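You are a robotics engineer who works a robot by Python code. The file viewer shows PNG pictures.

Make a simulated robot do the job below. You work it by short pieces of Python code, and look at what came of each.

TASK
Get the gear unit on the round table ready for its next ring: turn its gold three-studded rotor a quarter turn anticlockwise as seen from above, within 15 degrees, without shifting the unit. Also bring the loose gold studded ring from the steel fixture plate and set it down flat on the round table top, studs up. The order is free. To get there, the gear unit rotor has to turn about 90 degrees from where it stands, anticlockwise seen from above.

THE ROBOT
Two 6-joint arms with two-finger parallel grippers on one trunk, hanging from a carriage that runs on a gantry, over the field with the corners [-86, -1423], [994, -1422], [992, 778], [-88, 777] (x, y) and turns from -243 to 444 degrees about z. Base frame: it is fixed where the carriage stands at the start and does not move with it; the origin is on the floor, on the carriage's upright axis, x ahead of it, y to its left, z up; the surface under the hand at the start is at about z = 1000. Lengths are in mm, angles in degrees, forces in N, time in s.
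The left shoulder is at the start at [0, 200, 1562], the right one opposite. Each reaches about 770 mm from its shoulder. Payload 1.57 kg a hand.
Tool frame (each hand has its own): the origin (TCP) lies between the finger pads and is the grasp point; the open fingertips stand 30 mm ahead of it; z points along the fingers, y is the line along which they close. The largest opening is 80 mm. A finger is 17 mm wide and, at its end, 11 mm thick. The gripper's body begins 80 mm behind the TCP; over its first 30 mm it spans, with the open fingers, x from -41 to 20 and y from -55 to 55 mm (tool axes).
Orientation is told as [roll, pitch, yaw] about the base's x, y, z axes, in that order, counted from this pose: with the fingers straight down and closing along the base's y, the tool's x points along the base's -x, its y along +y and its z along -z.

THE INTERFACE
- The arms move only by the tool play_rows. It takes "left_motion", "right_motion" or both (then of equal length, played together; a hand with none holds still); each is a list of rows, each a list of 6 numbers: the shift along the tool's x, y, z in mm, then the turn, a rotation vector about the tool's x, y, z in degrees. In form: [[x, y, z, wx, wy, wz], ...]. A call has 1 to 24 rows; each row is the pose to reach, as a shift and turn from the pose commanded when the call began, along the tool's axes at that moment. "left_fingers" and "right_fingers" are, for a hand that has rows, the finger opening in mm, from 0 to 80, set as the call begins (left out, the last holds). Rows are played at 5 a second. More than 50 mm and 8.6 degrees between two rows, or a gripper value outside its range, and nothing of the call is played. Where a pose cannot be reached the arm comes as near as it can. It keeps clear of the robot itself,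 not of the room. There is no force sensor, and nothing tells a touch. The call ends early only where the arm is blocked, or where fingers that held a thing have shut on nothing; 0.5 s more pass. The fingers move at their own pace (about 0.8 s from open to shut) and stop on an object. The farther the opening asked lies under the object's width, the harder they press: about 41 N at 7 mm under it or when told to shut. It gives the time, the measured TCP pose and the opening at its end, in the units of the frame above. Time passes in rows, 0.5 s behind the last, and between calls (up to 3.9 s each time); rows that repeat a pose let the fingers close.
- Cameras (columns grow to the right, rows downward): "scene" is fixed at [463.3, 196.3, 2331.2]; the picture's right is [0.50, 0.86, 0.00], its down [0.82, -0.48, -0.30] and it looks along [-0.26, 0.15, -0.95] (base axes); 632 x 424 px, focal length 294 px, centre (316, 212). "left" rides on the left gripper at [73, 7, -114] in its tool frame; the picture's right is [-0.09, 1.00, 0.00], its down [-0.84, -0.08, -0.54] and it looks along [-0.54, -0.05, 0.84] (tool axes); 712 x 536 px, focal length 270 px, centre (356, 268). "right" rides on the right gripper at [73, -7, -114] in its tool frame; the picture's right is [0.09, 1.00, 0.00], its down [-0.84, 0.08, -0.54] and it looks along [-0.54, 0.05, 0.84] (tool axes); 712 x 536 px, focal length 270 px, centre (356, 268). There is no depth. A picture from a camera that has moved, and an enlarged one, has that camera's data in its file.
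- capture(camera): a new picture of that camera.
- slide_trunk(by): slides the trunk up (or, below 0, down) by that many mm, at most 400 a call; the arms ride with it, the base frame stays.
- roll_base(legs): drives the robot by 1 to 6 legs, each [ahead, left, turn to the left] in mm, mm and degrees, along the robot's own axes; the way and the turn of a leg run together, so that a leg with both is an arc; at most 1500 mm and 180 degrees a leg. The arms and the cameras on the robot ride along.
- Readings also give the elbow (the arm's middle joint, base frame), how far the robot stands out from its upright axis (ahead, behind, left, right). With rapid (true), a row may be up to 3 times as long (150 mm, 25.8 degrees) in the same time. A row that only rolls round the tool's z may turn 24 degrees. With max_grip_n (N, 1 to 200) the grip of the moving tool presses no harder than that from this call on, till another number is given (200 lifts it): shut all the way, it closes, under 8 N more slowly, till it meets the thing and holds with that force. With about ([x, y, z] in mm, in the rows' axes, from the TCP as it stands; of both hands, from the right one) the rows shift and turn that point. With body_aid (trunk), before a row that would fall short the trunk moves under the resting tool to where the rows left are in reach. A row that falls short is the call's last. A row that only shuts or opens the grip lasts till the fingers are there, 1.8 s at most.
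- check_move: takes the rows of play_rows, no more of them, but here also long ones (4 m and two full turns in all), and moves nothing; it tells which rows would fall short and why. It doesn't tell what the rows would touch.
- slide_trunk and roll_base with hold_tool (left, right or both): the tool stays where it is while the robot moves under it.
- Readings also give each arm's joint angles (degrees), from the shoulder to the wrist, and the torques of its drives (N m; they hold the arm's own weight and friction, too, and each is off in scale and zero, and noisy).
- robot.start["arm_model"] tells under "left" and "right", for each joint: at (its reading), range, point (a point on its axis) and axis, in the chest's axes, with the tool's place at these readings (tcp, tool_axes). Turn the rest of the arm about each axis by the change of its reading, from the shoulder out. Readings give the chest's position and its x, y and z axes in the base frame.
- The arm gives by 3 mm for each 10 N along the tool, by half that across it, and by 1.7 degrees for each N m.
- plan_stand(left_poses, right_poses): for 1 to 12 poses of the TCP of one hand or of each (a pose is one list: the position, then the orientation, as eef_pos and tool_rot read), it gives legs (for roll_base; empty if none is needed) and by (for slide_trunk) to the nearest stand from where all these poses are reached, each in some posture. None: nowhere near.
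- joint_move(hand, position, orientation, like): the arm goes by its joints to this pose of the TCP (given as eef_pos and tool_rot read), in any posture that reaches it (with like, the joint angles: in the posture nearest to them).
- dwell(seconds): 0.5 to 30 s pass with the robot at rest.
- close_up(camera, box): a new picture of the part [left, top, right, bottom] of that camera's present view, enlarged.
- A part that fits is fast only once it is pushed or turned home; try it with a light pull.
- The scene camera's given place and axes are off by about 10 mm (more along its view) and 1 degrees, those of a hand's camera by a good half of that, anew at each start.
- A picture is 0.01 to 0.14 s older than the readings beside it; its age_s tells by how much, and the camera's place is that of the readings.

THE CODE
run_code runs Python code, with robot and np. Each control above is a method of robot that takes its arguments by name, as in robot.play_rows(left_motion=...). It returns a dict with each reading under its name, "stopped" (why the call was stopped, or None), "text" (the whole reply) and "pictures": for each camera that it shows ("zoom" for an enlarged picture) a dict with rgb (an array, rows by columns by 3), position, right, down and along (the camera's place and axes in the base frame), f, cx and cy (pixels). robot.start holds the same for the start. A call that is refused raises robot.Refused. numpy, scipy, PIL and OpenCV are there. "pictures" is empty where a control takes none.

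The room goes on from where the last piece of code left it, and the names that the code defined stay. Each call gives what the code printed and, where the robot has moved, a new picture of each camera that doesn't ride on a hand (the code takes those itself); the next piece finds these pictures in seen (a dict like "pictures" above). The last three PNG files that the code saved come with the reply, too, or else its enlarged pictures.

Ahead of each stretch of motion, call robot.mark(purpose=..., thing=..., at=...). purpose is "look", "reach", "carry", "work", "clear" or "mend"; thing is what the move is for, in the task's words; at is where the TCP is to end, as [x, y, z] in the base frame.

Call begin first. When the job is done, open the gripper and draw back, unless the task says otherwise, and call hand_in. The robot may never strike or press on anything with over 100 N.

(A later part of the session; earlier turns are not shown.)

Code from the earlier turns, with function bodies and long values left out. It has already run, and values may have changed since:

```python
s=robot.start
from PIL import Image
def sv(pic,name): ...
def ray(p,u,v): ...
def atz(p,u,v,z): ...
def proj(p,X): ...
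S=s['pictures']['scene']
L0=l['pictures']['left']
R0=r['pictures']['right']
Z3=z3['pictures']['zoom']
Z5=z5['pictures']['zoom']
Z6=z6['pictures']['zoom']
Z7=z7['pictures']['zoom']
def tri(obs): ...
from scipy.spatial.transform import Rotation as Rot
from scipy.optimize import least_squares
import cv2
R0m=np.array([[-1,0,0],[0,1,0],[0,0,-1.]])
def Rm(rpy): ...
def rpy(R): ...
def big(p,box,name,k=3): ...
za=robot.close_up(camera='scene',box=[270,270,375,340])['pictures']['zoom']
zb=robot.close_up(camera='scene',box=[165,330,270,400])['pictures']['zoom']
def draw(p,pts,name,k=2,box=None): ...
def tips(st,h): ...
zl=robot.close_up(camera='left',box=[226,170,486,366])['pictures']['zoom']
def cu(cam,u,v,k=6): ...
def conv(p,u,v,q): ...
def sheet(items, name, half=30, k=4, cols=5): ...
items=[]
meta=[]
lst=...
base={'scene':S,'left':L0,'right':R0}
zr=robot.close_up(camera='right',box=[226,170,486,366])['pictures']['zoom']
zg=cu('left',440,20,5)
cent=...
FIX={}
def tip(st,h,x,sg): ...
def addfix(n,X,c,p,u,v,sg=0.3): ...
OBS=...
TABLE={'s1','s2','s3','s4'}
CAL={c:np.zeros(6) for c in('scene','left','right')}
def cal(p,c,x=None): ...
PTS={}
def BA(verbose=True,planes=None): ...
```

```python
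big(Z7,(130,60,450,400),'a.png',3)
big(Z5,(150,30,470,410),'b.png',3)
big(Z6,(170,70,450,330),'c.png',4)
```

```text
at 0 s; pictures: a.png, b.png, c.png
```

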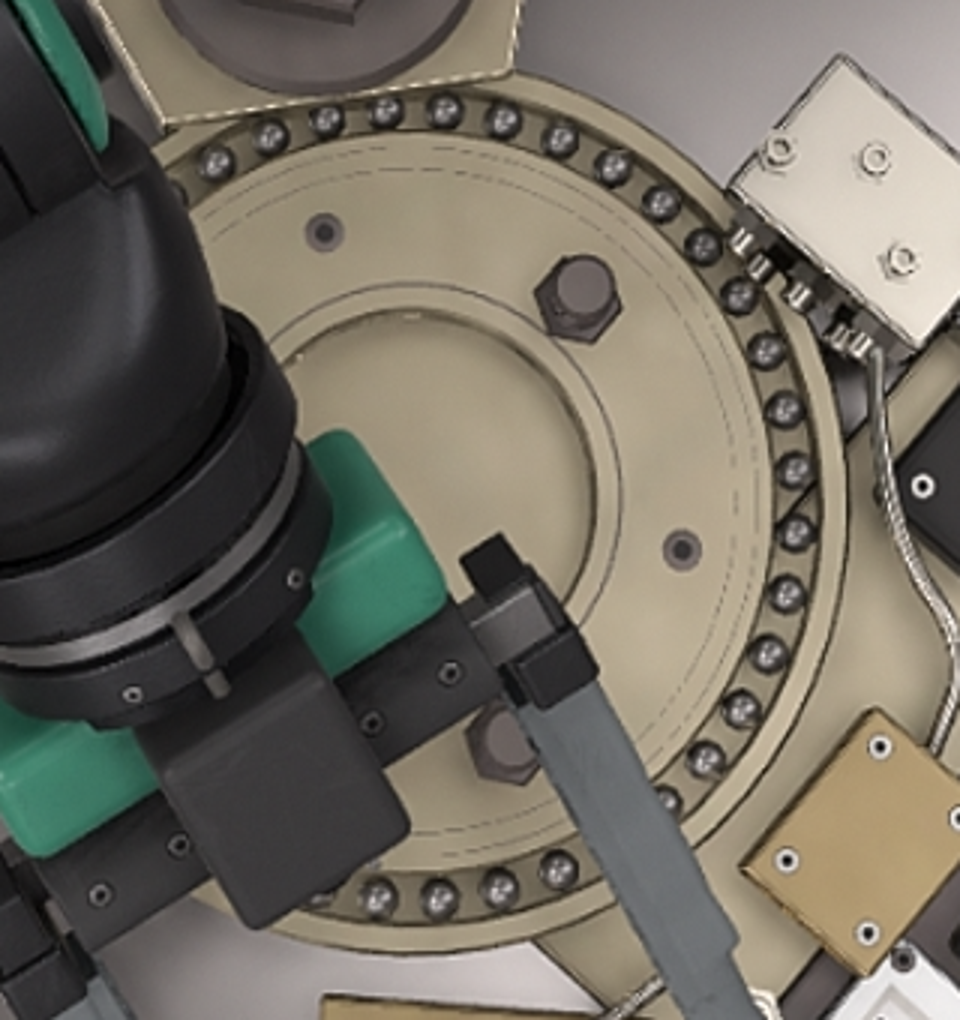

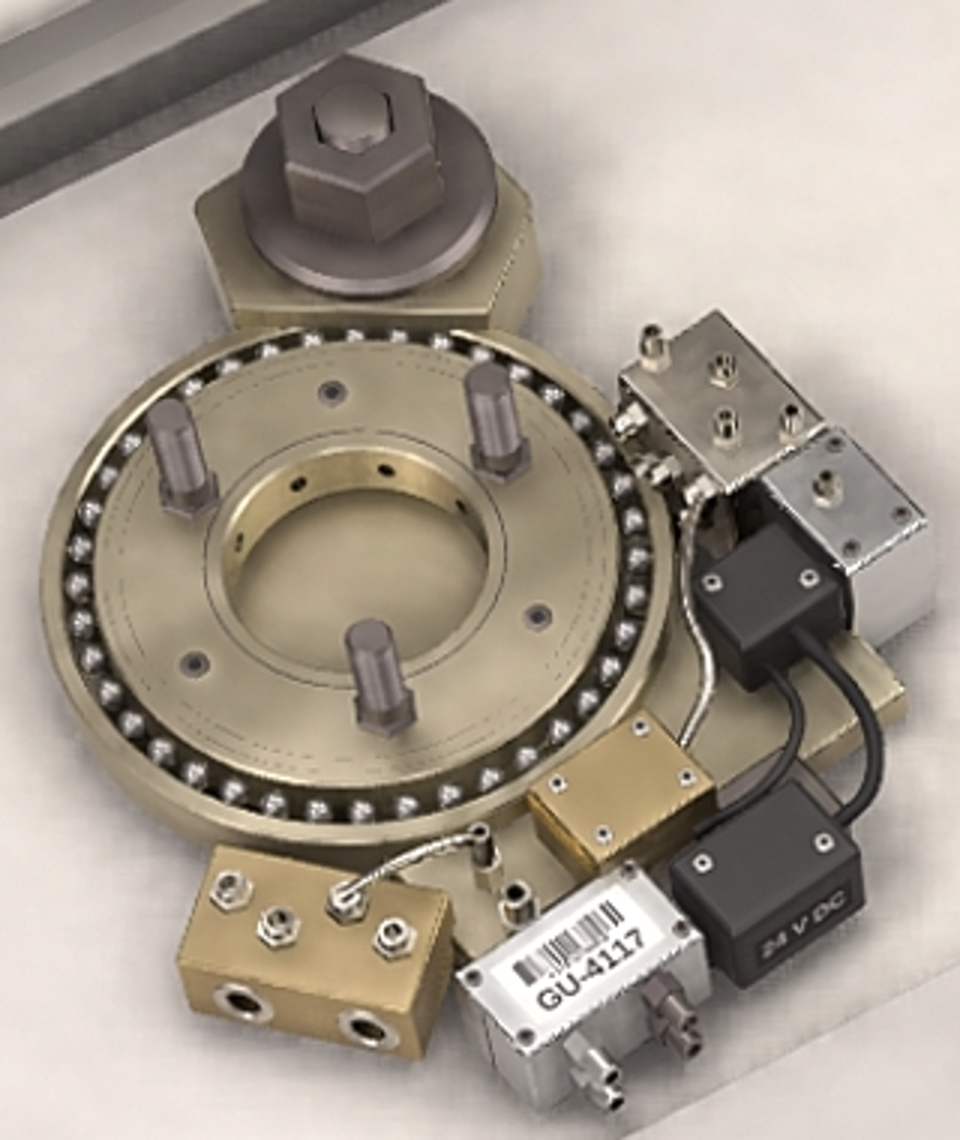

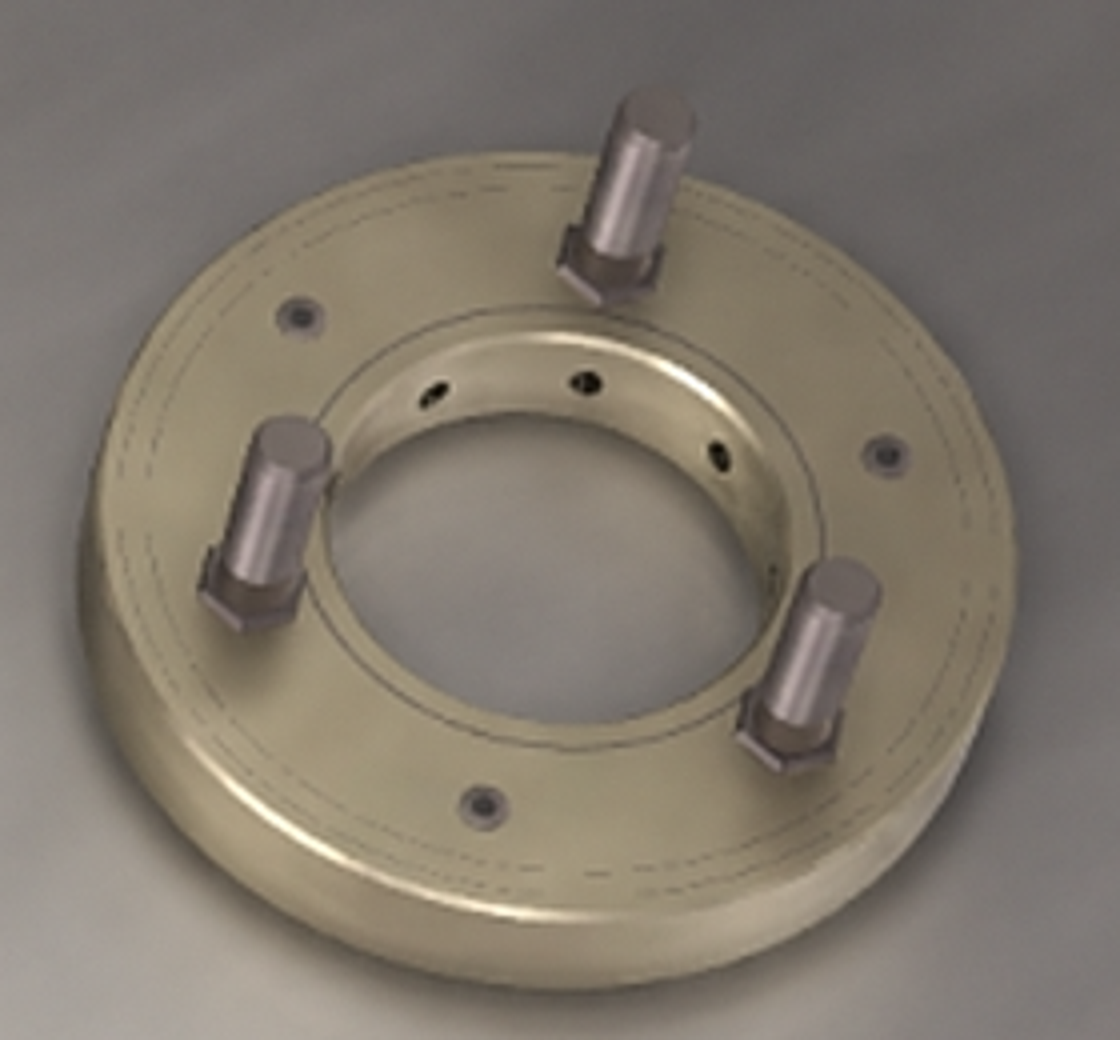

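```python
def circ(P):
    P=np.array(P)[:,:2];A=np.c_[2*P,np.ones(len(P))];c=np.linalg.lstsq(A,(P**2).sum(1),rcond=None)[0]
    r=np.sqrt(c[2]+c[0]**2+c[1]**2);return c[:2].round(1),round(r,1),np.abs(np.linalg.norm(P-c[:2],axis=1)-r).max().round(2)
def pol(X,c): d=np.array(X)[:2]-c[:2]; return round(float(np.hypot(*d)),1),round(float(np.degrees(np.arctan2(d[1],d[0]))),1)
def hgt(p,u,v,xy):
    o,d=ray(p,u,v);t=(np.array(xy)[:2]-o[:2])@d[:2]/(d[:2]@d[:2]);return (o+t*d).round(1)
c7=cal(Z7,'scene');c5=cal(Z5,'scene');c6=cal(Z6,'scene')
A=lambda u,v,z:atz(c7,130+u/3,60+v/3,z)
balls=[(216,163),(270,137),(326,120),(385,111),(445,112),(504,121),(560,140),(613,167),(661,203),(704,246),(739,296),(766,351),(784,409),(793,470),(795,533),(787,594),(768,655),(741,711),(706,761),(559,870),(499,890),(439,900),(377,899)]
cb=circ([A(u,v,1030) for u,v in balls]);print('balls',cb)
for n,(u,v,z) in dict(scr1=(324,232,1030),scr2=(682,550,1030),A=(586,285,1062),B=(503,740,1062),inner=(596,500,1030),outer=(770,500,1030)).items(): print(n,A(u,v,z).round(1),pol(A(u,v,z),cb[0]))
print('nut',atz(c7,236,22,1070),pol(atz(c7,236,22,1070),cb[0]))
B=lambda u,v,z:atz(c5,150+u/3,30+v/3,z)
for z in (900,950,1000,1030):
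    cc=circ([B(u,v,z) for u,v in [(332,392),(538,616),(193,664)]]);print('twin',z,cc, circ([B(u,v,z) for u,v in [(356,337),(554,394),(636,558),(560,731),(362,810),(162,753),(78,586),(129,443)]]))
    print('  stud top',[hgt(c5,150+u/3,30+v/3,2*cc[0]-B(a,b,z)[:2]) for (u,v),(a,b) in [((368,637),(332,392)),((168,414),(538,616)),((488,376),(193,664))]])
C=lambda u,v,z:atz(c6,170+u/4,70+v/4,z)
for z in (900,950,1000,1030):
    cc=circ([C(u,v,z) for u,v in [(301,317),(887,456),(484,807)]]);print('ring',z,cc,[pol(C(u,v,z),cc[0]) for u,v in [(301,317),(887,456),(484,807),(1016,560),(530,152),(570,723),(560,338),(560,918)]])
    print('  stud top',[hgt(c6,170+u/4,70+v/4,2*cc[0]-C(a,b,z)[:2]) for (u,v),(a,b) in [((843,588),(301,317)),((292,447),(887,456)),((659,116),(484,807))]])
```

```text
balls (array([420.9, 250.7]), np.float64(78.2), np.float64(0.41))
scr1 [ 366.1  263.  1030. ] (56.1, 167.4)
scr2 [ 458.   292.2 1030. ] (55.7, 48.2)
A [ 404.5  300.8 1062. ] (52.7, 108.1)
B [ 470.6  240.7 1062. ] (50.7, -11.4)
inner [ 440.6  282.5 1030. ] (37.4, 58.2)
outer [ 458.9  312.7 1030. ] (72.8, 58.5)
nut [ 309.42964106  295.55220149 1070.        ] (120.2, 158.1)
twin 900 (array([-589.4,  534. ]), np.float64(58.9), np.float64(0.0)) (array([-585.,  533.]), np.float64(82.9), np.float64(0.94))
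  stud top [array([-533.8,  515.2,  940.7]), array([-633.5,  502.5,  936.3]), array([-598.5,  589.6,  934.7])]
twin 950 (array([-552.5,  522.2]), np.float64(56.8), np.float64(0.0)) (array([-548.3,  521.2]), np.float64(80.0), np.float64(0.91))
  stud top [array([-498.8,  504.1,  989.3]), array([-595. ,  491.8,  985. ]), array([-561.3,  575.9,  983.5])]
twin 1000 (array([-515.6,  510.5]), np.float64(54.8), np.float64(0.0)) (array([-511.5,  509.5]), np.float64(77.1), np.float64(0.88))
  stud top [array([-464. ,  493. , 1037.7]), array([-556.6,  481.2, 1033.6]), array([-524.1,  562.2, 1032.1])]
twin 1030 (array([-493.4,  503.4]), np.float64(53.5), np.float64(0.0)) (array([-489.4,  502.5]), np.float64(75.3), np.float64(0.86))
  stud top [array([-442.9,  486.3, 1067. ]), array([-533.4,  474.8, 1063. ]), array([-501.6,  553.9, 1061.6])]
ring 900 (array([-329.4, 1174.5]), np.float64(59.4), np.float64(0.0)) [(59.4, -166.7), (59.4, 73.1), (59.4, -47.3), (78.3, 54.1), (77.0, 148.6), (40.1, -32.2), (38.5, 144.5), (79.2, -34.9)]
  stud top [array([-276., 1185.,  934.]), array([-344.4, 1119.7,  936.9]), array([-371.9, 1216.3,  930. ])]
ring 950 (array([-301.6, 1140.2]), np.float64(57.3), np.float64(0.0)) [(57.3, -166.7), (57.3, 73.1), (57.3, -47.3), (75.6, 54.1), (74.3, 148.6), (38.6, -32.2), (37.2, 144.6), (76.4, -34.9)]
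  stud top [array([-250. , 1150.3,  982.8]), array([-316.1, 1087.3,  985.7]), array([-342.6, 1180.5,  979. ])]
ring 1000 (array([-273.8, 1105.9]), np.float64(55.2), np.float64(0.0)) [(55.2, -166.7), (55.2, 73.1), (55.1, -47.3), (72.8, 54.1), (71.6, 148.6), (37.2, -32.2), (35.8, 144.6), (73.6, -34.9)]
  stud top [array([-224.1, 1115.6, 1031.7]), array([-287.8, 1054.9, 1034.5]), array([-313.3, 1144.7, 1028. ])]
ring 1030 (array([-257.2, 1085.4]), np.float64(53.9), np.float64(0.0)) [(53.9, -166.6), (53.9, 73.0), (54.0, -47.4), (71.1, 54.1), (69.9, 148.7), (36.4, -32.3), (34.9, 144.6), (72.0, -34.9)]
  stud top [array([-208.7, 1094.9, 1060.8]), array([-270.9, 1035.6, 1063.5]), array([-295.9, 1123.4, 1057.2])]
at 0 s; pictures: none, as the robot has not moved
```

```python
AM=s['arm_model']
def fk(h,q,all_=False):
    m=AM[h];R=np.eye(3);t=np.zeros(3);pts=[]
    for i in range(7):
        a=np.array(m['axis'][i]);p=np.array(m['point'][i]);pts.append(R@p+t)
        if np.linalg.norm(a)<.5: continue
        Ri=Rot.from_rotvec(a/np.linalg.norm(a)*np.radians(q[i]-m['at'][i])).as_matrix()
        t=t+R@(p-Ri@p);R=R@Ri
    P=R@np.array(m['tcp'])+t;T=R@np.array(m['tool_axes']).T
    return (P,T,pts) if all_ else (P,T)
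def Rz(a): return Rot.from_euler('z',a,degrees=True).as_matrix()
def ik(h,P,R,chest,head,q0):
    Pc=Rz(-head)@(np.array(P)-chest);Rc=Rz(-head)@R;idx=[0,1,3,4,5,6]
    def f(x):
        q=np.zeros(7);q[idx]=x;p,T=fk(h,q)
        return np.r_[p-Pc,200*Rot.from_matrix(T@Rc.T).as_rotvec()]
    sol=least_squares(f,np.array(q0,float)[idx],bounds=([-200,-200,8.1,-400,-200,-400],[200,200,200,400,200,400]));q=np.zeros(7);q[idx]=sol.x
    rg=np.array(AM[h]['range']);mg=np.minimum(q-rg[:,0],rg[:,1]-q)[idx].min()
    return q,np.linalg.norm(sol.fun),mg
RC=np.array([421,250.7,0]);RS=52
q0=s['left_joint angles']
def stud_pose(a,psi,tilt,zg=1056,ahead=18):
    R=Rm([0,-tilt,psi]);G=RC+np.array([RS*np.cos(np.radians(a)),RS*np.sin(np.radians(a)),zg])
    return G-R[:,2]*ahead,R
for cz in (1562,1630):
  for nm,a0,p0,p1 in [('A',108,-72,18),('A',108,-45,20),('B',-12,-12,78),('B',-12,-25,50),('B',-12,-12,45),('C',-132,-42,48)]:
    for tilt in (30,40):
        q=q0;out=[]
        for t in (0,.25,.5,.75,1):
            P,R=stud_pose(a0+90*t,p0+(p1-p0)*t,tilt);q,e,mg=ik('left',P,R,np.array([0,0,cz]),0,q);out.append((round(mg),round(e)))
        print(cz,nm,p0,p1,tilt,out,q.round(0))
```

```text
1562 A -72 18 30 [(-35, 0), (-34, 0), (-26, 0), (-17, 0), (-17, 0)] [ -1.  -3.   0. 103. -10. -72.  19.]
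1562 A -72 18 40 [(-28, 0), (-31, 0), (-19, 0), (-3, 0), (-2, 0)] [ -3.  -9.   0. 103. -16. -57.  26.]
1562 A -45 20 30 [(-30, 0), (-26, 0), (-20, 0), (-15, 0), (-17, 0)] [ -1.  -3.   0. 103. -11. -72.  22.]
1562 A -45 20 40 [(-27, 0), (-20, 0), (-9, 0), (0, 0), (-3, 0)] [ -5.  -8.   0. 103. -18. -58.  29.]
1562 B -12 78 30 [(-12, 0), (-10, 0), (-13, 0), (-20, 0), (-28, 0)] [ -2.  28.   0.  59. -30. -83.  83.]
1562 B -12 78 40 [(0, 0), (3, 0), (-3, 0), (-15, 0), (-25, 0)] [ -7.  29.   0.  52. -41. -80.  92.]
1562 B -25 50 30 [(-15, 0), (-11, 0), (-10, 0), (-13, 0), (-20, 0)] [  1.  16.   0.  78. -23. -75.  51.]
1562 B -25 50 40 [(-6, 0), (1, 0), (3, 0), (-2, 0), (-13, 0)] [ -3.  12.   0.  79. -34. -68.  60.]
1562 B -12 45 30 [(-12, 0), (-10, 0), (-10, 0), (-13, 0), (-18, 0)] [  3.  15.   0.  81. -21. -73.  44.]
1562 B -12 45 40 [(0, 0), (3, 0), (2, 0), (-2, 0), (-10, 0)] [ -2.  10.   0.  81. -31. -65.  53.]
1562 C -42 48 30 [(-28, 0), (-18, 0), (-14, 0), (-16, 0), (-21, 0)] [-11.  23.   0.  68. -26. -76.  62.]
1562 C -42 48 40 [(-22, 0), (-6, 0), (1, 0), (-6, 0), (-16, 0)] [-16.  20.   0.  66. -38. -71.  71.]
1630 A -72 18 30 [(-10, 13), (-2, 23), (6, 60), (6, 90), (6, 91)] [ -8.  35.   0.   8. -43. -33.  64.]
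1630 A -72 18 40 [(-13, 28), (-4, 12), (5, 52), (6, 85), (-92, 85)] [ -14.   24.    0.    8.  256.  -33. -230.]
1630 A -45 20 30 [(-13, 0), (-10, 0), (-4, 0), (1, 0), (-1, 0)] [ -1.  -1.   0.  85. -13. -56.  26.]
1630 A -45 20 40 [(-10, 0), (-6, 0), (6, 0), (17, 0), (12, 0)] [ -5.  -6.   0.  83. -23. -43.  37.]
1630 B -12 78 30 [(7, 0), (9, 0), (5, 0), (-1, 0), (-1, 3)] [ -2.  42.   0.  14. -36. -56. 101.]
1630 B -12 78 40 [(18, 0), (22, 0), (14, 0), (3, 0), (-3, 12)] [ -7.  39.   0.  14. -47. -58. 112.]
1630 B -25 50 30 [(4, 0), (8, 0), (9, 0), (4, 0), (-3, 0)] [  1.  20.   0.  56. -26. -58.  59.]
1630 B -25 50 40 [(11, 0), (19, 0), (22, 0), (15, 0), (3, 0)] [ -3.  17.   0.  54. -41. -52.  73.]
1630 B -12 45 30 [(7, 0), (9, 0), (8, 0), (5, 0), (-1, 0)] [  3.  18.   0.  59. -24. -56.  52.]
1630 B -12 45 40 [(18, 0), (22, 0), (21, 0), (15, 0), (6, 0)] [ -2.  14.   0.  58. -38. -49.  66.]
1630 C -42 48 30 [(-12, 0), (-1, 0), (4, 0), (1, 0), (-1, 0)] [-11.  30.   0.  39. -31. -56.  74.]
1630 C -42 48 40 [(-8, 0), (10, 0), (18, 0), (10, 0), (3, 0)] [-16.  29.   0.  33. -47. -52.  90.]
at 0 s; pictures: none, as the robot has not moved
```

```python
cc=circ([B(u,v,975) for u,v in [(332,392),(538,616),(193,664)]])
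for z in (1000,1010,1020,1030,1040): print(z-975,pol(B(355,117,z),cc[0]))
TILT=33
Pg,Rg=stud_pose(-12,-12,TILT)
robot.mark(purpose='reach',thing='stud of the gold three-studded rotor',at=Pg.round(0).tolist())
st=robot.slide_trunk(by=70)
print(st['text'])
L1=robot.capture(camera='left')['pictures']['left'];sv(L1,'a.png')
def pose(st,h='left'): return np.array(st[h+'_eef_pos'],float),Rm(st[h+'_tool_rot'])
def rows_from(P0,R0_,poses):
    return [np.r_[R0_.T@(P-P0),Rot.from_matrix(R0_.T@R).as_rotvec(degrees=True)].round(3).tolist() for P,R in poses]
def ease(n): t=np.arange(1,n+1)/n; return t*t*(3-2*t)
def slerp(Ra,Rb,t): return Ra@Rot.from_rotvec(t*Rot.from_matrix(Ra.T@Rb).as_rotvec()).as_matrix()
def line(Pa,Ra,Pb,Rb,n): return [(Pa+(Pb-Pa)*t,slerp(Ra,Rb,t)) for t in ease(n)]
P0,R0_=pose(st)
Ppre=Pg-Rg[:,2]*45+np.array([0,0,25])
path=line(P0,R0_,Ppre,Rg,10)
q=st['left_joint angles']
for P,R in path:
    q,e,mg=ik('left',P,R,np.array(st['chest position']),0,q);print(P.round(0),q.round(0),round(mg))
print(robot.check_move(left_motion=rows_from(P0,R0_,path))['text'])
```

```text
25 (127.5, 149.6)
35 (118.8, 148.7)
45 (110.2, 147.8)
55 (101.6, 146.6)
65 (93.1, 145.3)
t: 1.5
left_eef_pos: [519.9, 198.8, 1269.7]
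left_tool_rot: [0.0, -57.2, 0.1]
left_finger_gap: 79.8
left_joint angles: [0.0, 12.4, 0.0, 97.4, 0.0, -52.6, 0.0]
left_joint torques: [-0.87, 8.92, -0.33, 5.24, 0.11, 0.78, 0.05]
left_elbow: [99.7, 200.1, 1343.8]
right_eef_pos: [518.6, -200.7, 1269.8]
right_tool_rot: [0.0, -57.1, 0.0]
right_finger_gap: 80.1
right_joint angles: [0.1, 12.4, 0.0, 97.6, 0.0, -52.7, 0.0]
right_joint torques: [-0.1, 9.09, 0.14, 5.28, 0.09, 0.86, -0.02]
right_elbow: [98.1, -200.3, 1344.1]
trunk travel left (down, up): [-632.0, 4.0]
robot x, y, heading: [0.1, -0.8, -0.1]
stands out: [549.0, 94.0, 263.0, 263.0]
chest position: [0.2, -0.2, 1632.6]
chest axes: [[1.0, 0.0, 0.0], [0.0, 1.0, 0.0], [0.0, 0.0, 1.0]]
[ 518.  200. 1266.] [  0.  12.   0.  97.   0. -53.  -1.] 2
[ 511.  204. 1256.] [  1.  12.   0.  97.   2. -54.  -3.] 1
[ 502.  209. 1240.] [  3.  11.   0.  96.   5. -55.  -6.] 0
[ 491.  216. 1222.] [  5.  10.   0.  95.   8. -57. -10.] -2
[ 479.  223. 1202.] [  7.  10.   0.  93.  10. -59. -15.] -4
[ 467.  230. 1182.] [  9.  10.   0.  91.  12. -61. -19.] -6
[ 456.  237. 1163.] [ 10.  10.   0.  88.  13. -62. -22.] -7
[ 447.  242. 1148.] [ 12.  10.   0.  85.  14. -63. -25.] -8
[ 441.  246. 1138.] [ 13.  11.   0.  83.  15. -64. -27.] -9
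[ 438.  247. 1134.] [ 13.  11.   0.  83.  15. -64. -28.] -9
left hand would fall short: row 4, 5, 6, 7, 8, 9, 10 (row 4: joint 5 at its end (1 is at the shoulder); short by 10.0 mm and 2.0 degrees; another posture of the arm reaches the last pose; with body_aid the robot looks for a place from which the rows are in reach)
at 1 s; pictures: scene, a.png
```

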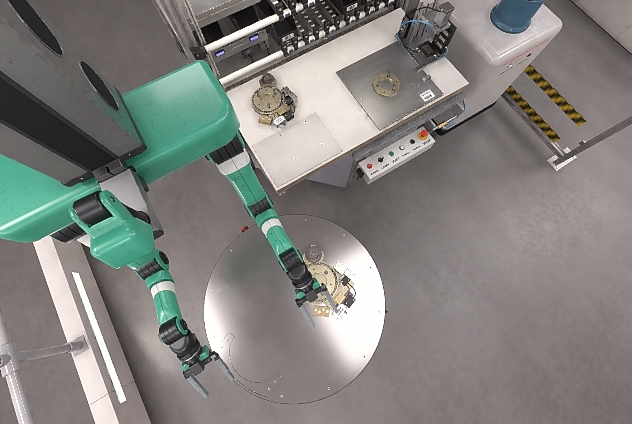

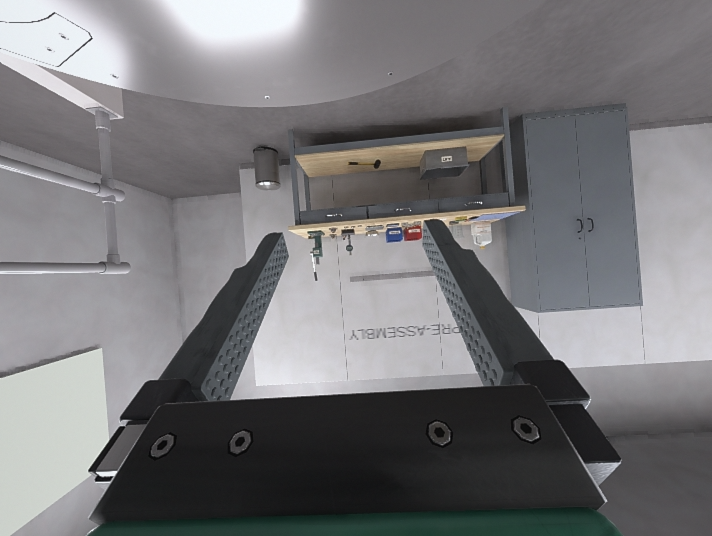

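```python
for n,u,v in [('s1',115,76),('s2',267,97),('s3',390,73)]:
    pass
it=[];
for n in ('s1','s2','s3','p1','p2'):
    u,v=proj(cal(L1,'left'),PTS[n]);z=cu('left',u,v);it.append((z,*proj(cal(z,'left'),PTS[n])))
it1=it;sheet(it,'b.png')
Ppre=np.array([448,245.5,1118]);Rpre=Rm([0,-43,-12])
path=line(P0,R0_,Ppre,Rpre,9)
q=st['left_joint angles'];ok=True
for P,R in path:
    q,e,mg=ik('left',P,R,np.array(st['chest position']),0,q);print(P.round(0),q.round(0),round(mg,1));ok&=mg>1
rows=rows_from(P0,R0_,path)
ck=robot.check_move(left_motion=rows)['text'];print(ck)
if ok and 'fall short' not in ck:
    st=robot.play_rows(left_motion=rows,left_fingers=40);print(st['text'])
    L2=robot.capture(camera='left')['pictures']['left'];big(L2,(0,0,712,536),'a.png',2)
```

```text
[ 517.  200. 1264.] [  0.  12.   0.  97.   1. -52.  -1.] 2.8
[ 511.  205. 1251.] [  2.  11.   0.  96.   3. -52.  -4.] 3.4
[ 501.  211. 1230.] [  4.  10.   0.  94.   7. -51.  -8.] 4.2
[ 490.  218. 1206.] [  6.   9.   0.  91.  11. -50. -14.] 5.1
[ 478.  226. 1181.] [  8.   8.   0.  88.  15. -49. -21.] 5.8
[ 467.  233. 1157.] [ 11.   8.   0.  84.  19. -49. -27.] 6.4
[ 457.  240. 1137.] [ 13.   8.   0.  80.  22. -48. -32.] 6.9
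[ 450.  244. 1123.] [ 14.   8.   0.  78.  24. -48. -36.] 7.3
[ 448.  246. 1118.] [ 15.   8.   0.  76.  25. -48. -37.] 7.4
every row is in reach
t: 3.7
left_eef_pos: [447.8, 247.5, 1118.9]
left_tool_rot: [-0.1, -43.1, -12.0]
left_finger_gap: 40.2
left_joint angles: [14.9, 8.4, 0.0, 76.3, 25.0, -47.6, -37.9]
left_joint torques: [-0.71, 6.82, -0.23, 4.78, 0.37, 0.52, 0.1]
left_elbow: [75.2, 217.0, 1338.6]
right_eef_pos: [519.2, -200.4, 1271.2]
right_tool_rot: [0.0, -57.2, 0.0]
right_finger_gap: 80.1
right_joint angles: [0.0, 12.4, 0.0, 97.7, 0.0, -52.8, 0.0]
right_joint torques: [-0.28, 8.68, 0.09, 5.08, 0.05, 0.92, -0.03]
right_elbow: [98.1, -200.3, 1344.1]
left joints allow a turn about the tool's z of: [130.0, -210.0]
trunk travel left (down, up): [-632.0, 4.0]
robot x, y, heading: [0.1, -0.8, -0.1]
stands out: [549.0, 94.0, 330.0, 263.0]
chest position: [0.2, -0.2, 1632.6]
chest axes: [[1.0, 0.0, 0.0], [0.0, 1.0, 0.0], [0.0, 0.0, 1.0]]
at 4 s; pictures: scene, b.png, a.png
```

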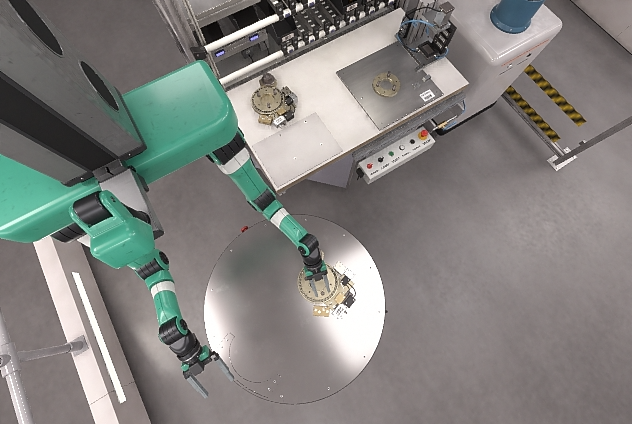

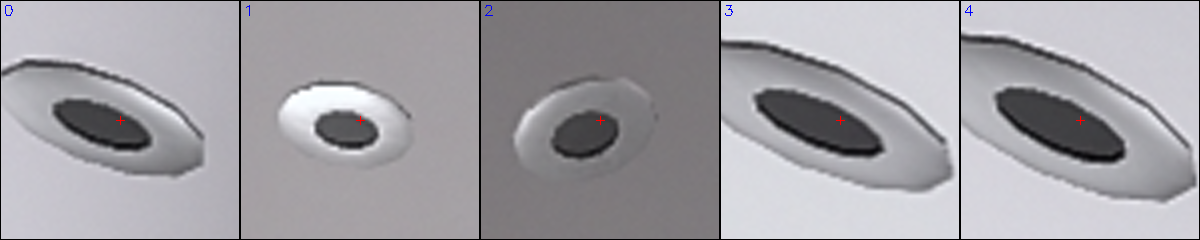

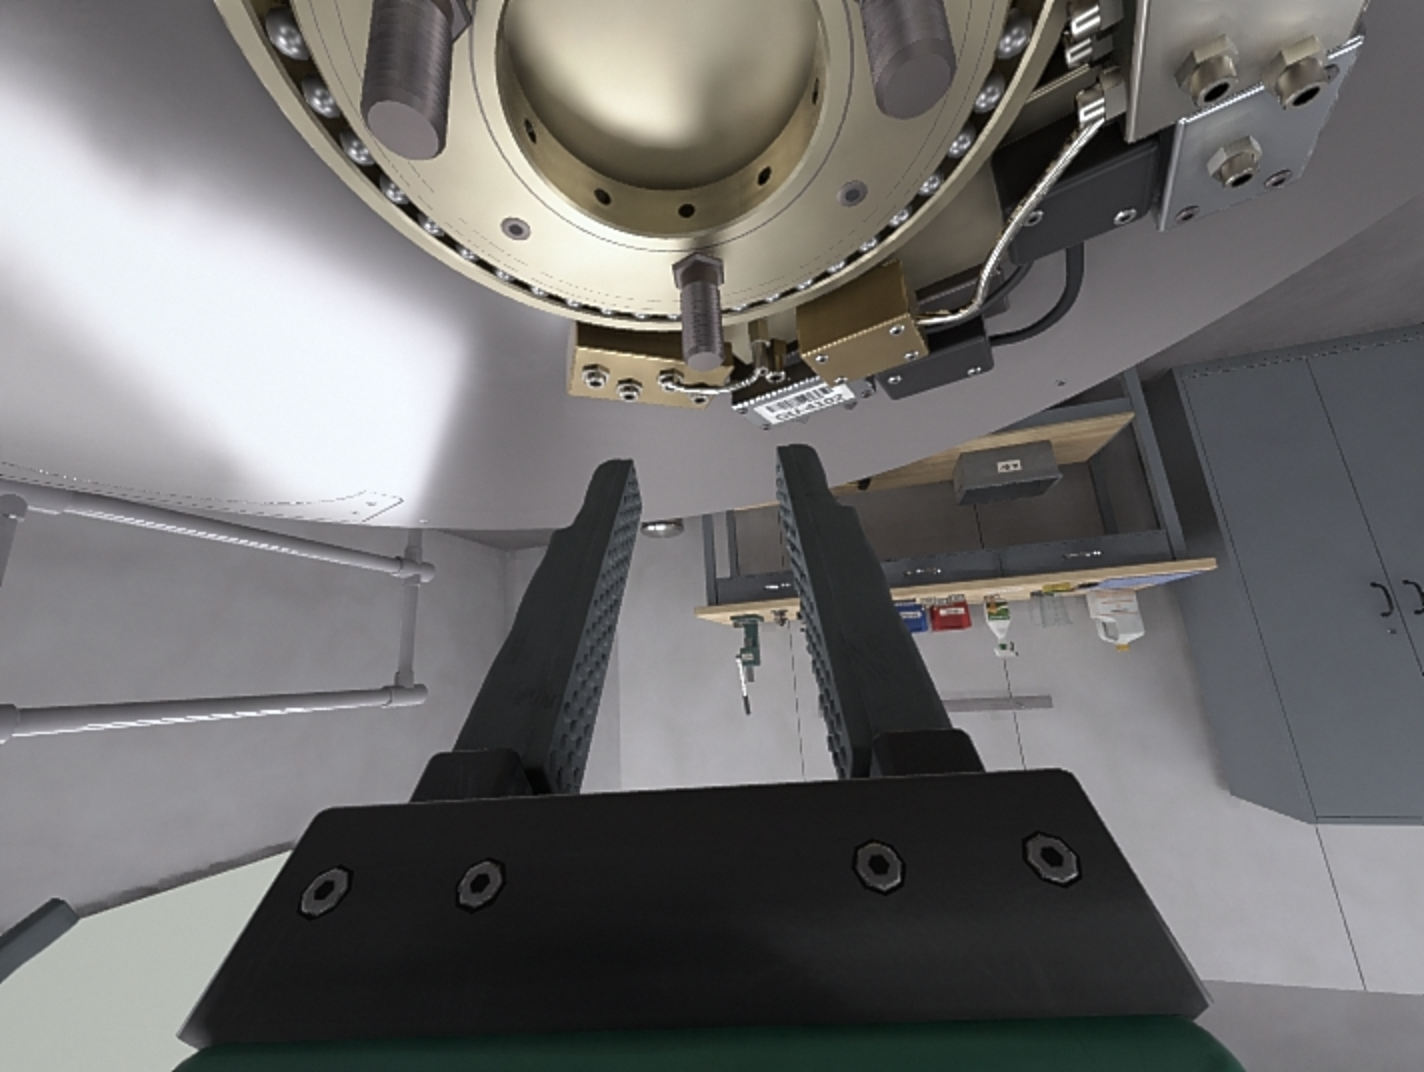

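```python
st2=st
Z8=robot.close_up(camera='scene',box=[272,248,377,318])['pictures']['zoom'];big(Z8,(130,0,530,424),'a.png',3)
zl2=robot.close_up(camera='left',box=[240,80,500,276])['pictures']['zoom'];draw(cal(zl2,'left'),tips(st,'left'),'b.png')
```

```text
at 4 s; pictures: a.png, b.png
```

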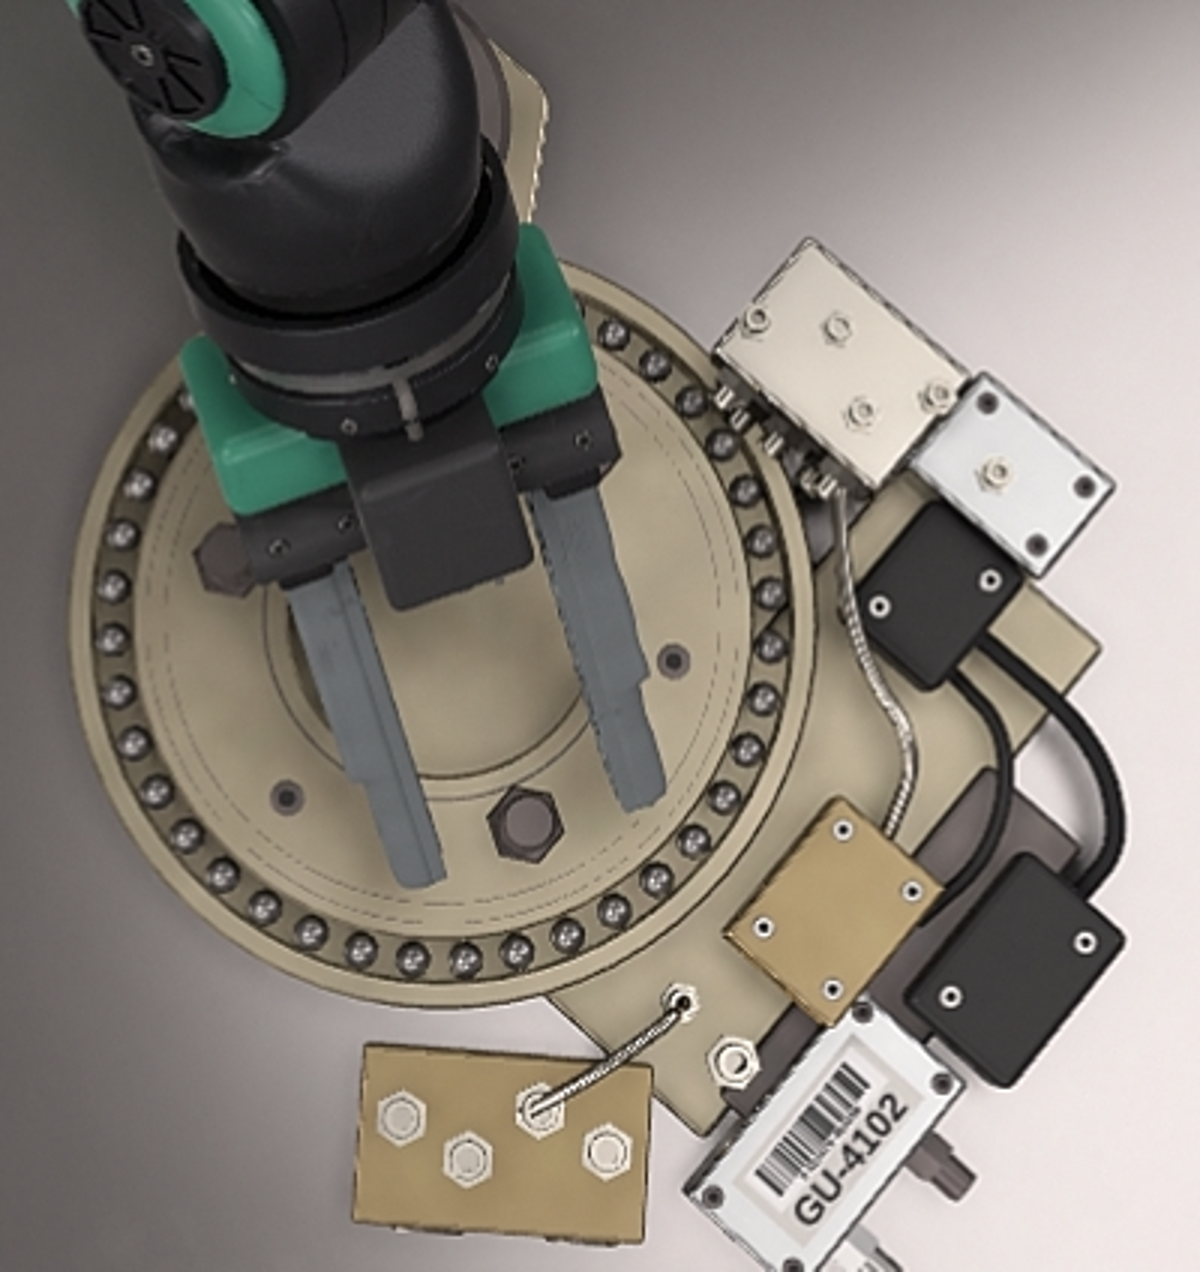

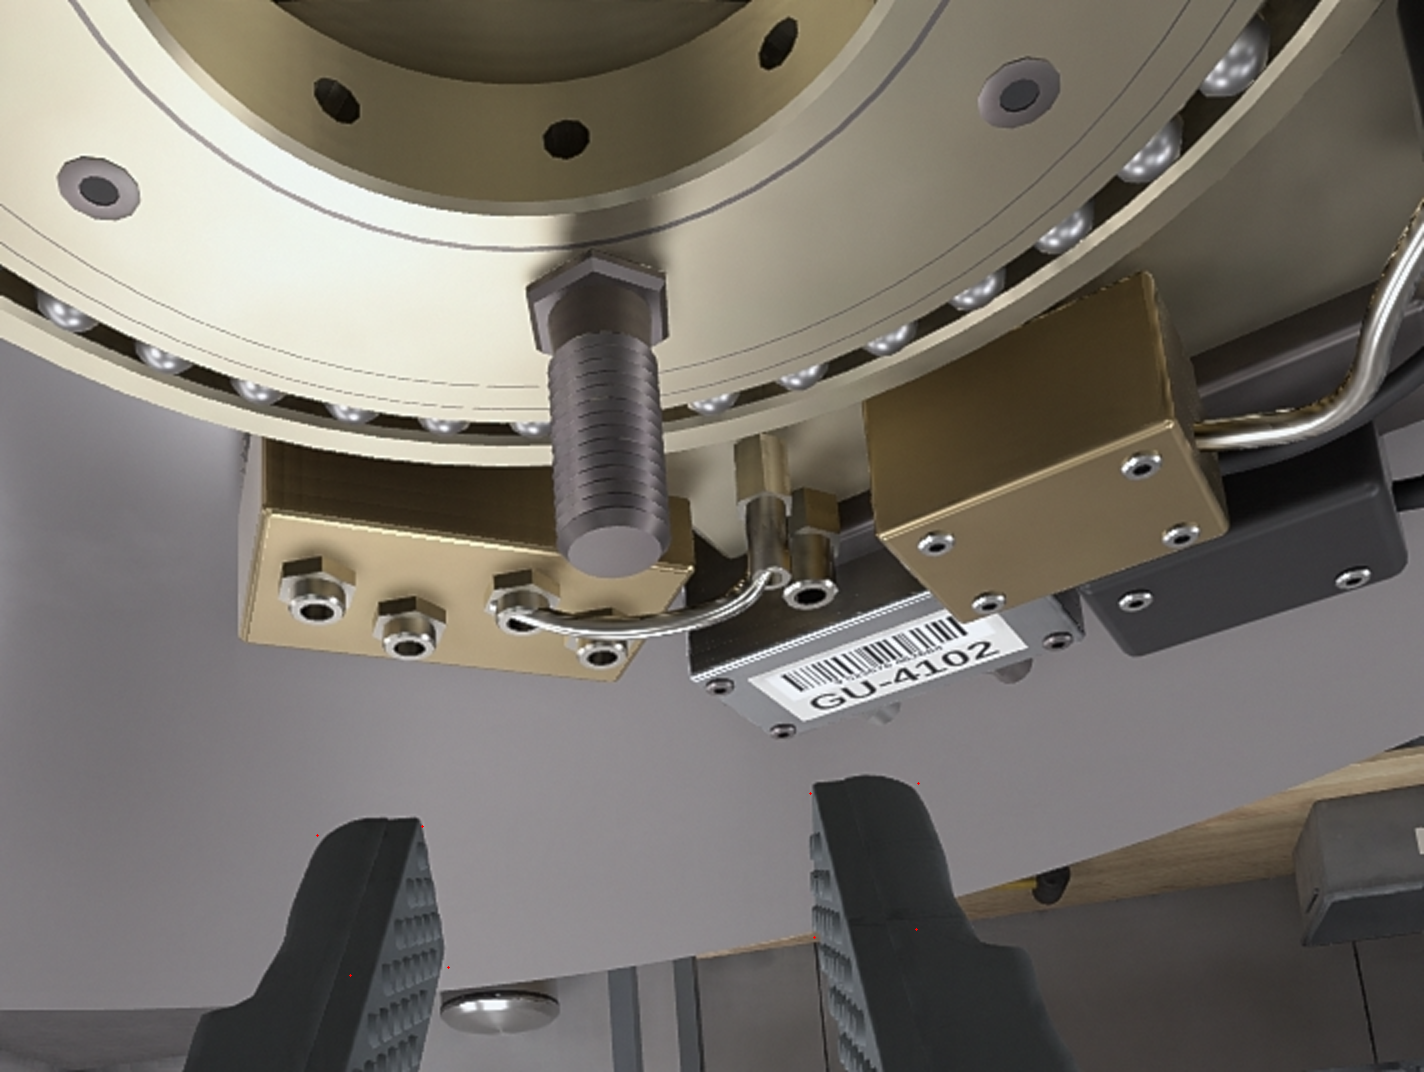

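```python
def tip(st,h,x,sg):
    R=Rm(st[h+'_tool_rot']);P=np.array(st[h+'_eef_pos']);g=st[h+'_finger_gap']/2+.5
    return P+R@np.array([x,sg*g,30])
for n in list(FIX):
    FIX[n]=tip(s,'left' if n[0]=='L' else 'right',8.5 if n[1]=='p' else -8.5,1 if n[2]=='p' else -1)
for n,(z,u,v),(a,b) in zip(('s1','s2','s3','p1','p2'),it1,[(102,125),(346,130),(586,136),(819,124),(1061,125)]):
    OBS.append((n,'left',z,u+(a%240-120)/4,v+(b%240-120)/4,.15))
def so(n,u,v,sg=.15): OBS.append((n,'scene',Z8,130+u/3,v/3,sg))
def lo(n,p,u,v,sg=.3): OBS.append((n,'left',p,u/2,v/2,sg))
so('r2',673,661);lo('r2',zl2,1019,94)
so('r3',287,798);lo('r3',zl2,98,190)
so('B',526,822);lo('B',zl2,613,551)
OBS.append(('A','scene',Z7,130+586/3,60+285/3,.2));lo('A',L2,914,88,.6)
so('C',228,552,.4);lo('C',L2,404,130,.6)
so('g1',843,829);lo('g1',zl2,1141,466)
so('g2',912,891);lo('g2',zl2,1181,536)
so('g3',763,927);lo('g3',zl2,936,545)
so('g4',832,989);lo('g4',zl2,988,604)
so('k1',950,996);lo('k1',zl2,1135,602)
so('k2',1085,942);lo('k2',zl2,1353,579)
so('k3',879,606);lo('k3',L2,1034,217,.5)
so('k4',990,580);lo('k4',L2,1126,216,.5)
so('m1',401,1118);lo('m1',zl2,317,611)
so('m2',467,1159);lo('m2',zl2,407,647)
so('n1',1085,486);lo('n1',L2,1279,180,.5)
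so('n2',1037,545);lo('n2',L2,1188,214,.5)
so('v1',863,411);lo('v1',L2,1214,92,.5)
so('gu2',713,1196);lo('gu2',zl2,719,688)
lo('gu1',zl2,783,732);lo('s4',L2,1061,383,.5);lo('bin',zl2,500,1012,.5)
so('pipe',682,1002,.3);lo('pipe',zl2,772,578,.8)
for n,x,sg,u,v in [('L2pm',8.5,-1,419,818),('L2mm',-8.5,-1,444,950),('L2pp',8.5,1,814,783)]: addfix(n,tip(st2,'left',x,sg),'left',zl2,u/2,v/2,0.8)
addfix('L2mm',tip(st2,'left',-8.5,-1),'scene',Z8,130+447/3,878/3)
addfix('L2mp',tip(st2,'left',-8.5,1),'scene',Z8,130+625/3,814/3)
VC={}
def vkey(p,c): return (c,)+tuple(np.round(np.array(p['position'])).astype(int))
def calv(p,c,x=None,w=None):
    q=cal(p,c,x)
    if w is None: w=VC.get(vkey(p,c))
    if w is not None:
        q['position']=q['position']+w[:3];Rr=Rot.from_rotvec(np.radians(w[3:])).as_matrix()
        for k in('right','down','along'): q[k]=Rr@q[k]
    return q
PLANES=[TABLE,{'A','B','C'},{'r2','r3'}]
def BA(show=None):
    names=sorted({o[0] for o in OBS if o[0] not in FIX});views=sorted({vkey(o[2],o[1]) for o in OBS if o[1]!='scene'})
    x0=[CAL[c] for c in CAL]
    for n in names: x0.append(PTS[n] if n in PTS else tri([(cal(o[2],o[1]),o[3],o[4]) for o in OBS if o[0]==n])[0])
    k0=18+3*len(names);x0=np.concatenate(x0+[VC.get(v,np.zeros(6)) for v in views])
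    keys=[vkey(o[2],o[1]) for o in OBS]
    def f(x):
        C={c:x[6*i:6*i+6] for i,c in enumerate(CAL)};W={v:x[k0+6*i:k0+6*i+6] for i,v in enumerate(views)}
        P={n:x[18+3*i:21+3*i] for i,n in enumerate(names)};P.update(FIX);r=[];cache={}
        for (n,c,p,u,v,sg),k in zip(OBS,keys):
            if id(p) not in cache: cache[id(p)]=calv(p,c,C[c],W.get(k))
            r+=list((proj(cache[id(p)],P[n])-[u,v])/(p['f']/280)/sg)
        r+=list(C['scene']/[8,8,15,.8,.8,.8])
        for c in('left','right'): r+=list(C[c]/[4,4,6,.5,.5,.5])
        for v in views: r+=list(W[v]/[.7,.7,.7,.08,.08,.08])
        for pl in PLANES:
            zs=np.array([P[n][2] for n in pl]); r+=list((zs-zs.mean())/.3)
        return np.array(r)
    sol=least_squares(f,x0,x_scale='jac',loss='soft_l1',f_scale=2,max_nfev=25)
    sd=np.sqrt(np.diag(np.linalg.pinv(sol.jac.T@sol.jac)))
    for i,c in enumerate(CAL): CAL[c]=sol.x[6*i:6*i+6]; print(c,CAL[c].round(2),sd[6*i:6*i+6].round(2))
    for i,v in enumerate(views): VC[v]=sol.x[k0+6*i:k0+6*i+6];print(v[0],VC[v].round(2))
    for i,n in enumerate(names):
        PTS[n]=sol.x[18+3*i:21+3*i]
        if show is None or n in show: print(n,PTS[n].round(1),sd[18+3*i:21+3*i].round(1))
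    rr=sol.fun[:2*len(OBS)].reshape(-1,2)
    print('rms',np.sqrt((rr**2).mean()),[(o[0],o[1],r.round(1).tolist()) for o,r in zip(OBS,rr) if abs(r).max()>2])
BA()
cs=circ([PTS[n] for n in 'ABC']);print(cs,[pol(PTS[n],cs[0]) for n in 'ABC'])
zr_=PTS['r2'][2];r1=atz(cal(Z7,'scene'),130+324/3,60+232/3,zr_)
cr=circ([r1,PTS['r2'],PTS['r3']]);print(cr,[pol(X,cr[0]) for X in (r1,PTS['r2'],PTS['r3'])])
```

```text
scene [ 2.09  2.21  4.21 -1.12  0.89  0.84] [4.7  4.32 2.34 0.22 0.2  0.12]
left [ 1.11  0.29  2.51 -0.07  0.07  0.1 ] [0.6  0.68 0.72 0.17 0.12 0.08]
right [ 1.65 -2.29  5.59  0.35  0.37 -0.15] [0.8  0.88 1.   0.19 0.13 0.1 ]
left [ 0.4  -0.36  0.59 -0.04 -0.02 -0.04]
left [-0.1   0.37 -0.33  0.01  0.03  0.06]
left [-0.17 -0.07 -0.31  0.02 -0.01 -0.01]
right [ 0.07  0.05 -0.07 -0.    0.01  0.01]
A [ 402.8  301.8 1057.2] [0.7 0.4 0.6]
B [ 469.9  243.9 1057.3] [0.8 0.3 0.5]
C [ 381.4  216.  1057.2] [0.7 0.5 0.7]
bin [3213.1 -791.7  329.5] [55.8 16.5 20.2]
dial [3008.1   34.  1071. ] [34.9  4.3  7.8]
g1 [ 509.6  306.7 1036.1] [0.9 0.4 0.6]
g2 [ 529.7  313.1 1036.1] [0.9 0.5 0.6]
g3 [ 518.4  279.  1036.2] [0.9 0.4 0.6]
g4 [ 538.4  285.3 1036.2] [0.9 0.4 0.6]
gu1 [ 586.6  244.7 1028.9] [0.8 0.3 0.7]
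gu2 [ 563.1  237.6 1029.1] [0.9 0.4 0.6]
k1 [ 554.2  308.3 1032.3] [0.9 0.5 0.6]
k2 [ 560.5  341.9 1032.3] [0.9 0.6 0.6]
k3 [ 471.   342.1 1033.8] [0.9 0.5 0.8]
k4 [ 479.6  367.8 1034. ] [0.9 0.6 0.7]
lev [3083.9 -329.4 1365.4] [36.   6.1  7.7]
m1 [ 511.1  185.  1030.1] [0.8 0.5 0.6]
m2 [ 526.6  193.2 1030.1] [0.8 0.4 0.6]
n1 [ 473.   398.2 1039.1] [0.9 0.7 0.7]
n2 [ 478.5  381.1 1038.8] [0.9 0.7 0.7]
p1 [ 673.2 -130.   999.3] [0.9 0.4 0.7]
p2 [660.4 -98.2 999.4] [0.9 0.4 0.6]
pipe [ 523.   254.4 1033.4] [1.4 0.7 1.1]
r2 [ 456.4  294.  1023.7] [0.8 0.4 0.7]
r3 [ 435.7  199.  1023.7] [0.7 0.5 0.7]
s1 [720.2 -99.9 999.2] [0.9 0.4 0.8]
s2 [794.9  73.1 999.2] [1.  0.6 0.9]
s3 [773.2 260.4 999.1] [1.1 0.7 0.9]
s4 [660.3 411.6 999.2] [0.9 0.9 0.8]
v1 [ 431.1  361.3 1047.5] [0.9 0.6 0.8]
rms 0.35011180368150446 []
(array([418.6, 252.3]), np.float64(52.0), np.float64(0.0)) [(51.9, 107.7), (52.0, -9.3), (52.0, -135.7)]
(array([418.7, 252.4]), np.float64(56.1), np.float64(0.0)) [(56.0, 167.7), (56.1, 47.8), (56.0, -72.4)]
at 4 s; pictures: none, as the robot has not moved
```

```python
RC=np.array([418.7,252.4,0]);RS=52;a0=-9.3
ch=np.array(st['chest position'])
for tilt,p0,p1 in [(34,-9.3,45),(36,-9.3,50),(36,-20,55),(38,-25,60),(38,-30,60)]:
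    q=st['left_joint angles'];out=[]
    for t in (0,.25,.5,.75,1):
        P,R=stud_pose(a0+90*t,p0+(p1-p0)*t,tilt,1047,20);q,e,mg=ik('left',P,R,ch,0,q);out.append((round(mg),round(e),round(q[3])))
    q2,e,mg=ik('left',P-R[:,2]*20+[0,0,25],R,ch,0,q)
    print(tilt,p0,p1,out,q.round(0),round(mg),'cam z',(P+R@[73,7,-114]).round(0))
```

```text
34 -9.3 45 [(14, 0, 53), (17, 0, 55), (15, 0, 56), (11, 0, 57), (4, 0, 57)] [  1.  16.   0.  57. -30. -51.  58.] -8 cam z [ 326.  213. 1117.]
36 -9.3 50 [(17, 0, 53), (19, 0, 55), (17, 0, 56), (11, 0, 56), (3, 0, 53)] [ -1.  18.   0.  53. -35. -52.  69.] -9 cam z [ 333.  203. 1112.]
36 -20 55 [(13, 0, 47), (18, 0, 54), (18, 0, 57), (11, 0, 55), (1, 0, 49)] [ -2.  20.   0.  49. -38. -54.  76.] -11 cam z [ 342.  195. 1112.]
38 -25 60 [(12, 0, 43), (20, 0, 54), (21, 0, 57), (11, 0, 53), (0, 0, 41)] [ -4.  24.   0.  41. -43. -55.  86.] -13 cam z [ 351.  186. 1108.]
38 -30 60 [(11, 0, 36), (19, 0, 52), (21, 0, 57), (12, 0, 54), (0, 0, 41)] [ -4.  24.   0.  41. -43. -55.  86.] -13 cam z [ 351.  186. 1108.]
at 4 s; pictures: none, as the robot has not moved
```

```python
TILT=35
P0,R0_=pose(st);P0=P0+[-.2,-.3,-.3]
Pg,Rg=stud_pose(a0,a0,TILT,1047,20)
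rows=rows_from(P0,R0_,line(P0,R0_,Pg,Rg,6))
ck=robot.check_move(left_motion=rows)['text'];print(ck)
assert 'fall short' not in ck
st=robot.play_rows(left_motion=rows);print(Pg.round(1),st['stopped'],st['left_eef_pos'],st['left_tool_rot'],st['left_joint torques'])
if st['stopped'] is None and np.linalg.norm(pose(st)[0]-Pg)<3:
    st=robot.play_rows(left_motion=[[0]*6],left_fingers=0,max_grip_n=14);print(st['text'])
L3=robot.capture(camera='left')['pictures']['left'];draw(cal(L3,'left'),[PTS[n] for n in('B','r2','r3','g1','g2','g3','m1','m2','k3','k4','n1','n2','v1')],'a.png')
```

```text
every row is in reach
[ 458.7  245.9 1063.4] None [459.4, 244.7, 1064.6] [0.4, -34.9, -9.4] [-0.84, 9.19, -0.64, 4.13, 0.31, 0.53, 0.04]
t: 7.8
left_eef_pos: [459.3, 245.9, 1064.4]
left_tool_rot: [0.1, -34.9, -9.4]
left_finger_gap: 12.9
left_joint angles: [11.2, 18.3, 0.0, 53.0, 18.3, -39.6, -31.4]
left_joint torques: [-1.05, 9.33, -0.38, 4.47, 0.26, 0.48, 0.0]
left_elbow: [124.8, 220.6, 1354.6]
right_eef_pos: [519.3, -200.4, 1271.3]
right_tool_rot: [0.0, -57.2, 0.0]
right_finger_gap: 80.1
right_joint angles: [0.0, 12.4, 0.0, 97.7, 0.0, -52.8, 0.0]
right_joint torques: [-0.2, 8.8, 0.16, 5.17, 0.09, 0.92, -0.01]
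right_elbow: [98.1, -200.3, 1344.1]
left joints allow a turn about the tool's z of: [140.0, -200.0]
trunk travel left (down, up): [-632.0, 4.0]
robot x, y, heading: [0.1, -0.8, -0.1]
stands out: [549.0, 94.0, 314.0, 263.0]
chest position: [0.2, -0.2, 1632.6]
chest axes: [[1.0, 0.0, 0.0], [0.0, 1.0, 0.0], [0.0, 0.0, 1.0]]
at 8 s; pictures: scene, a.png
```

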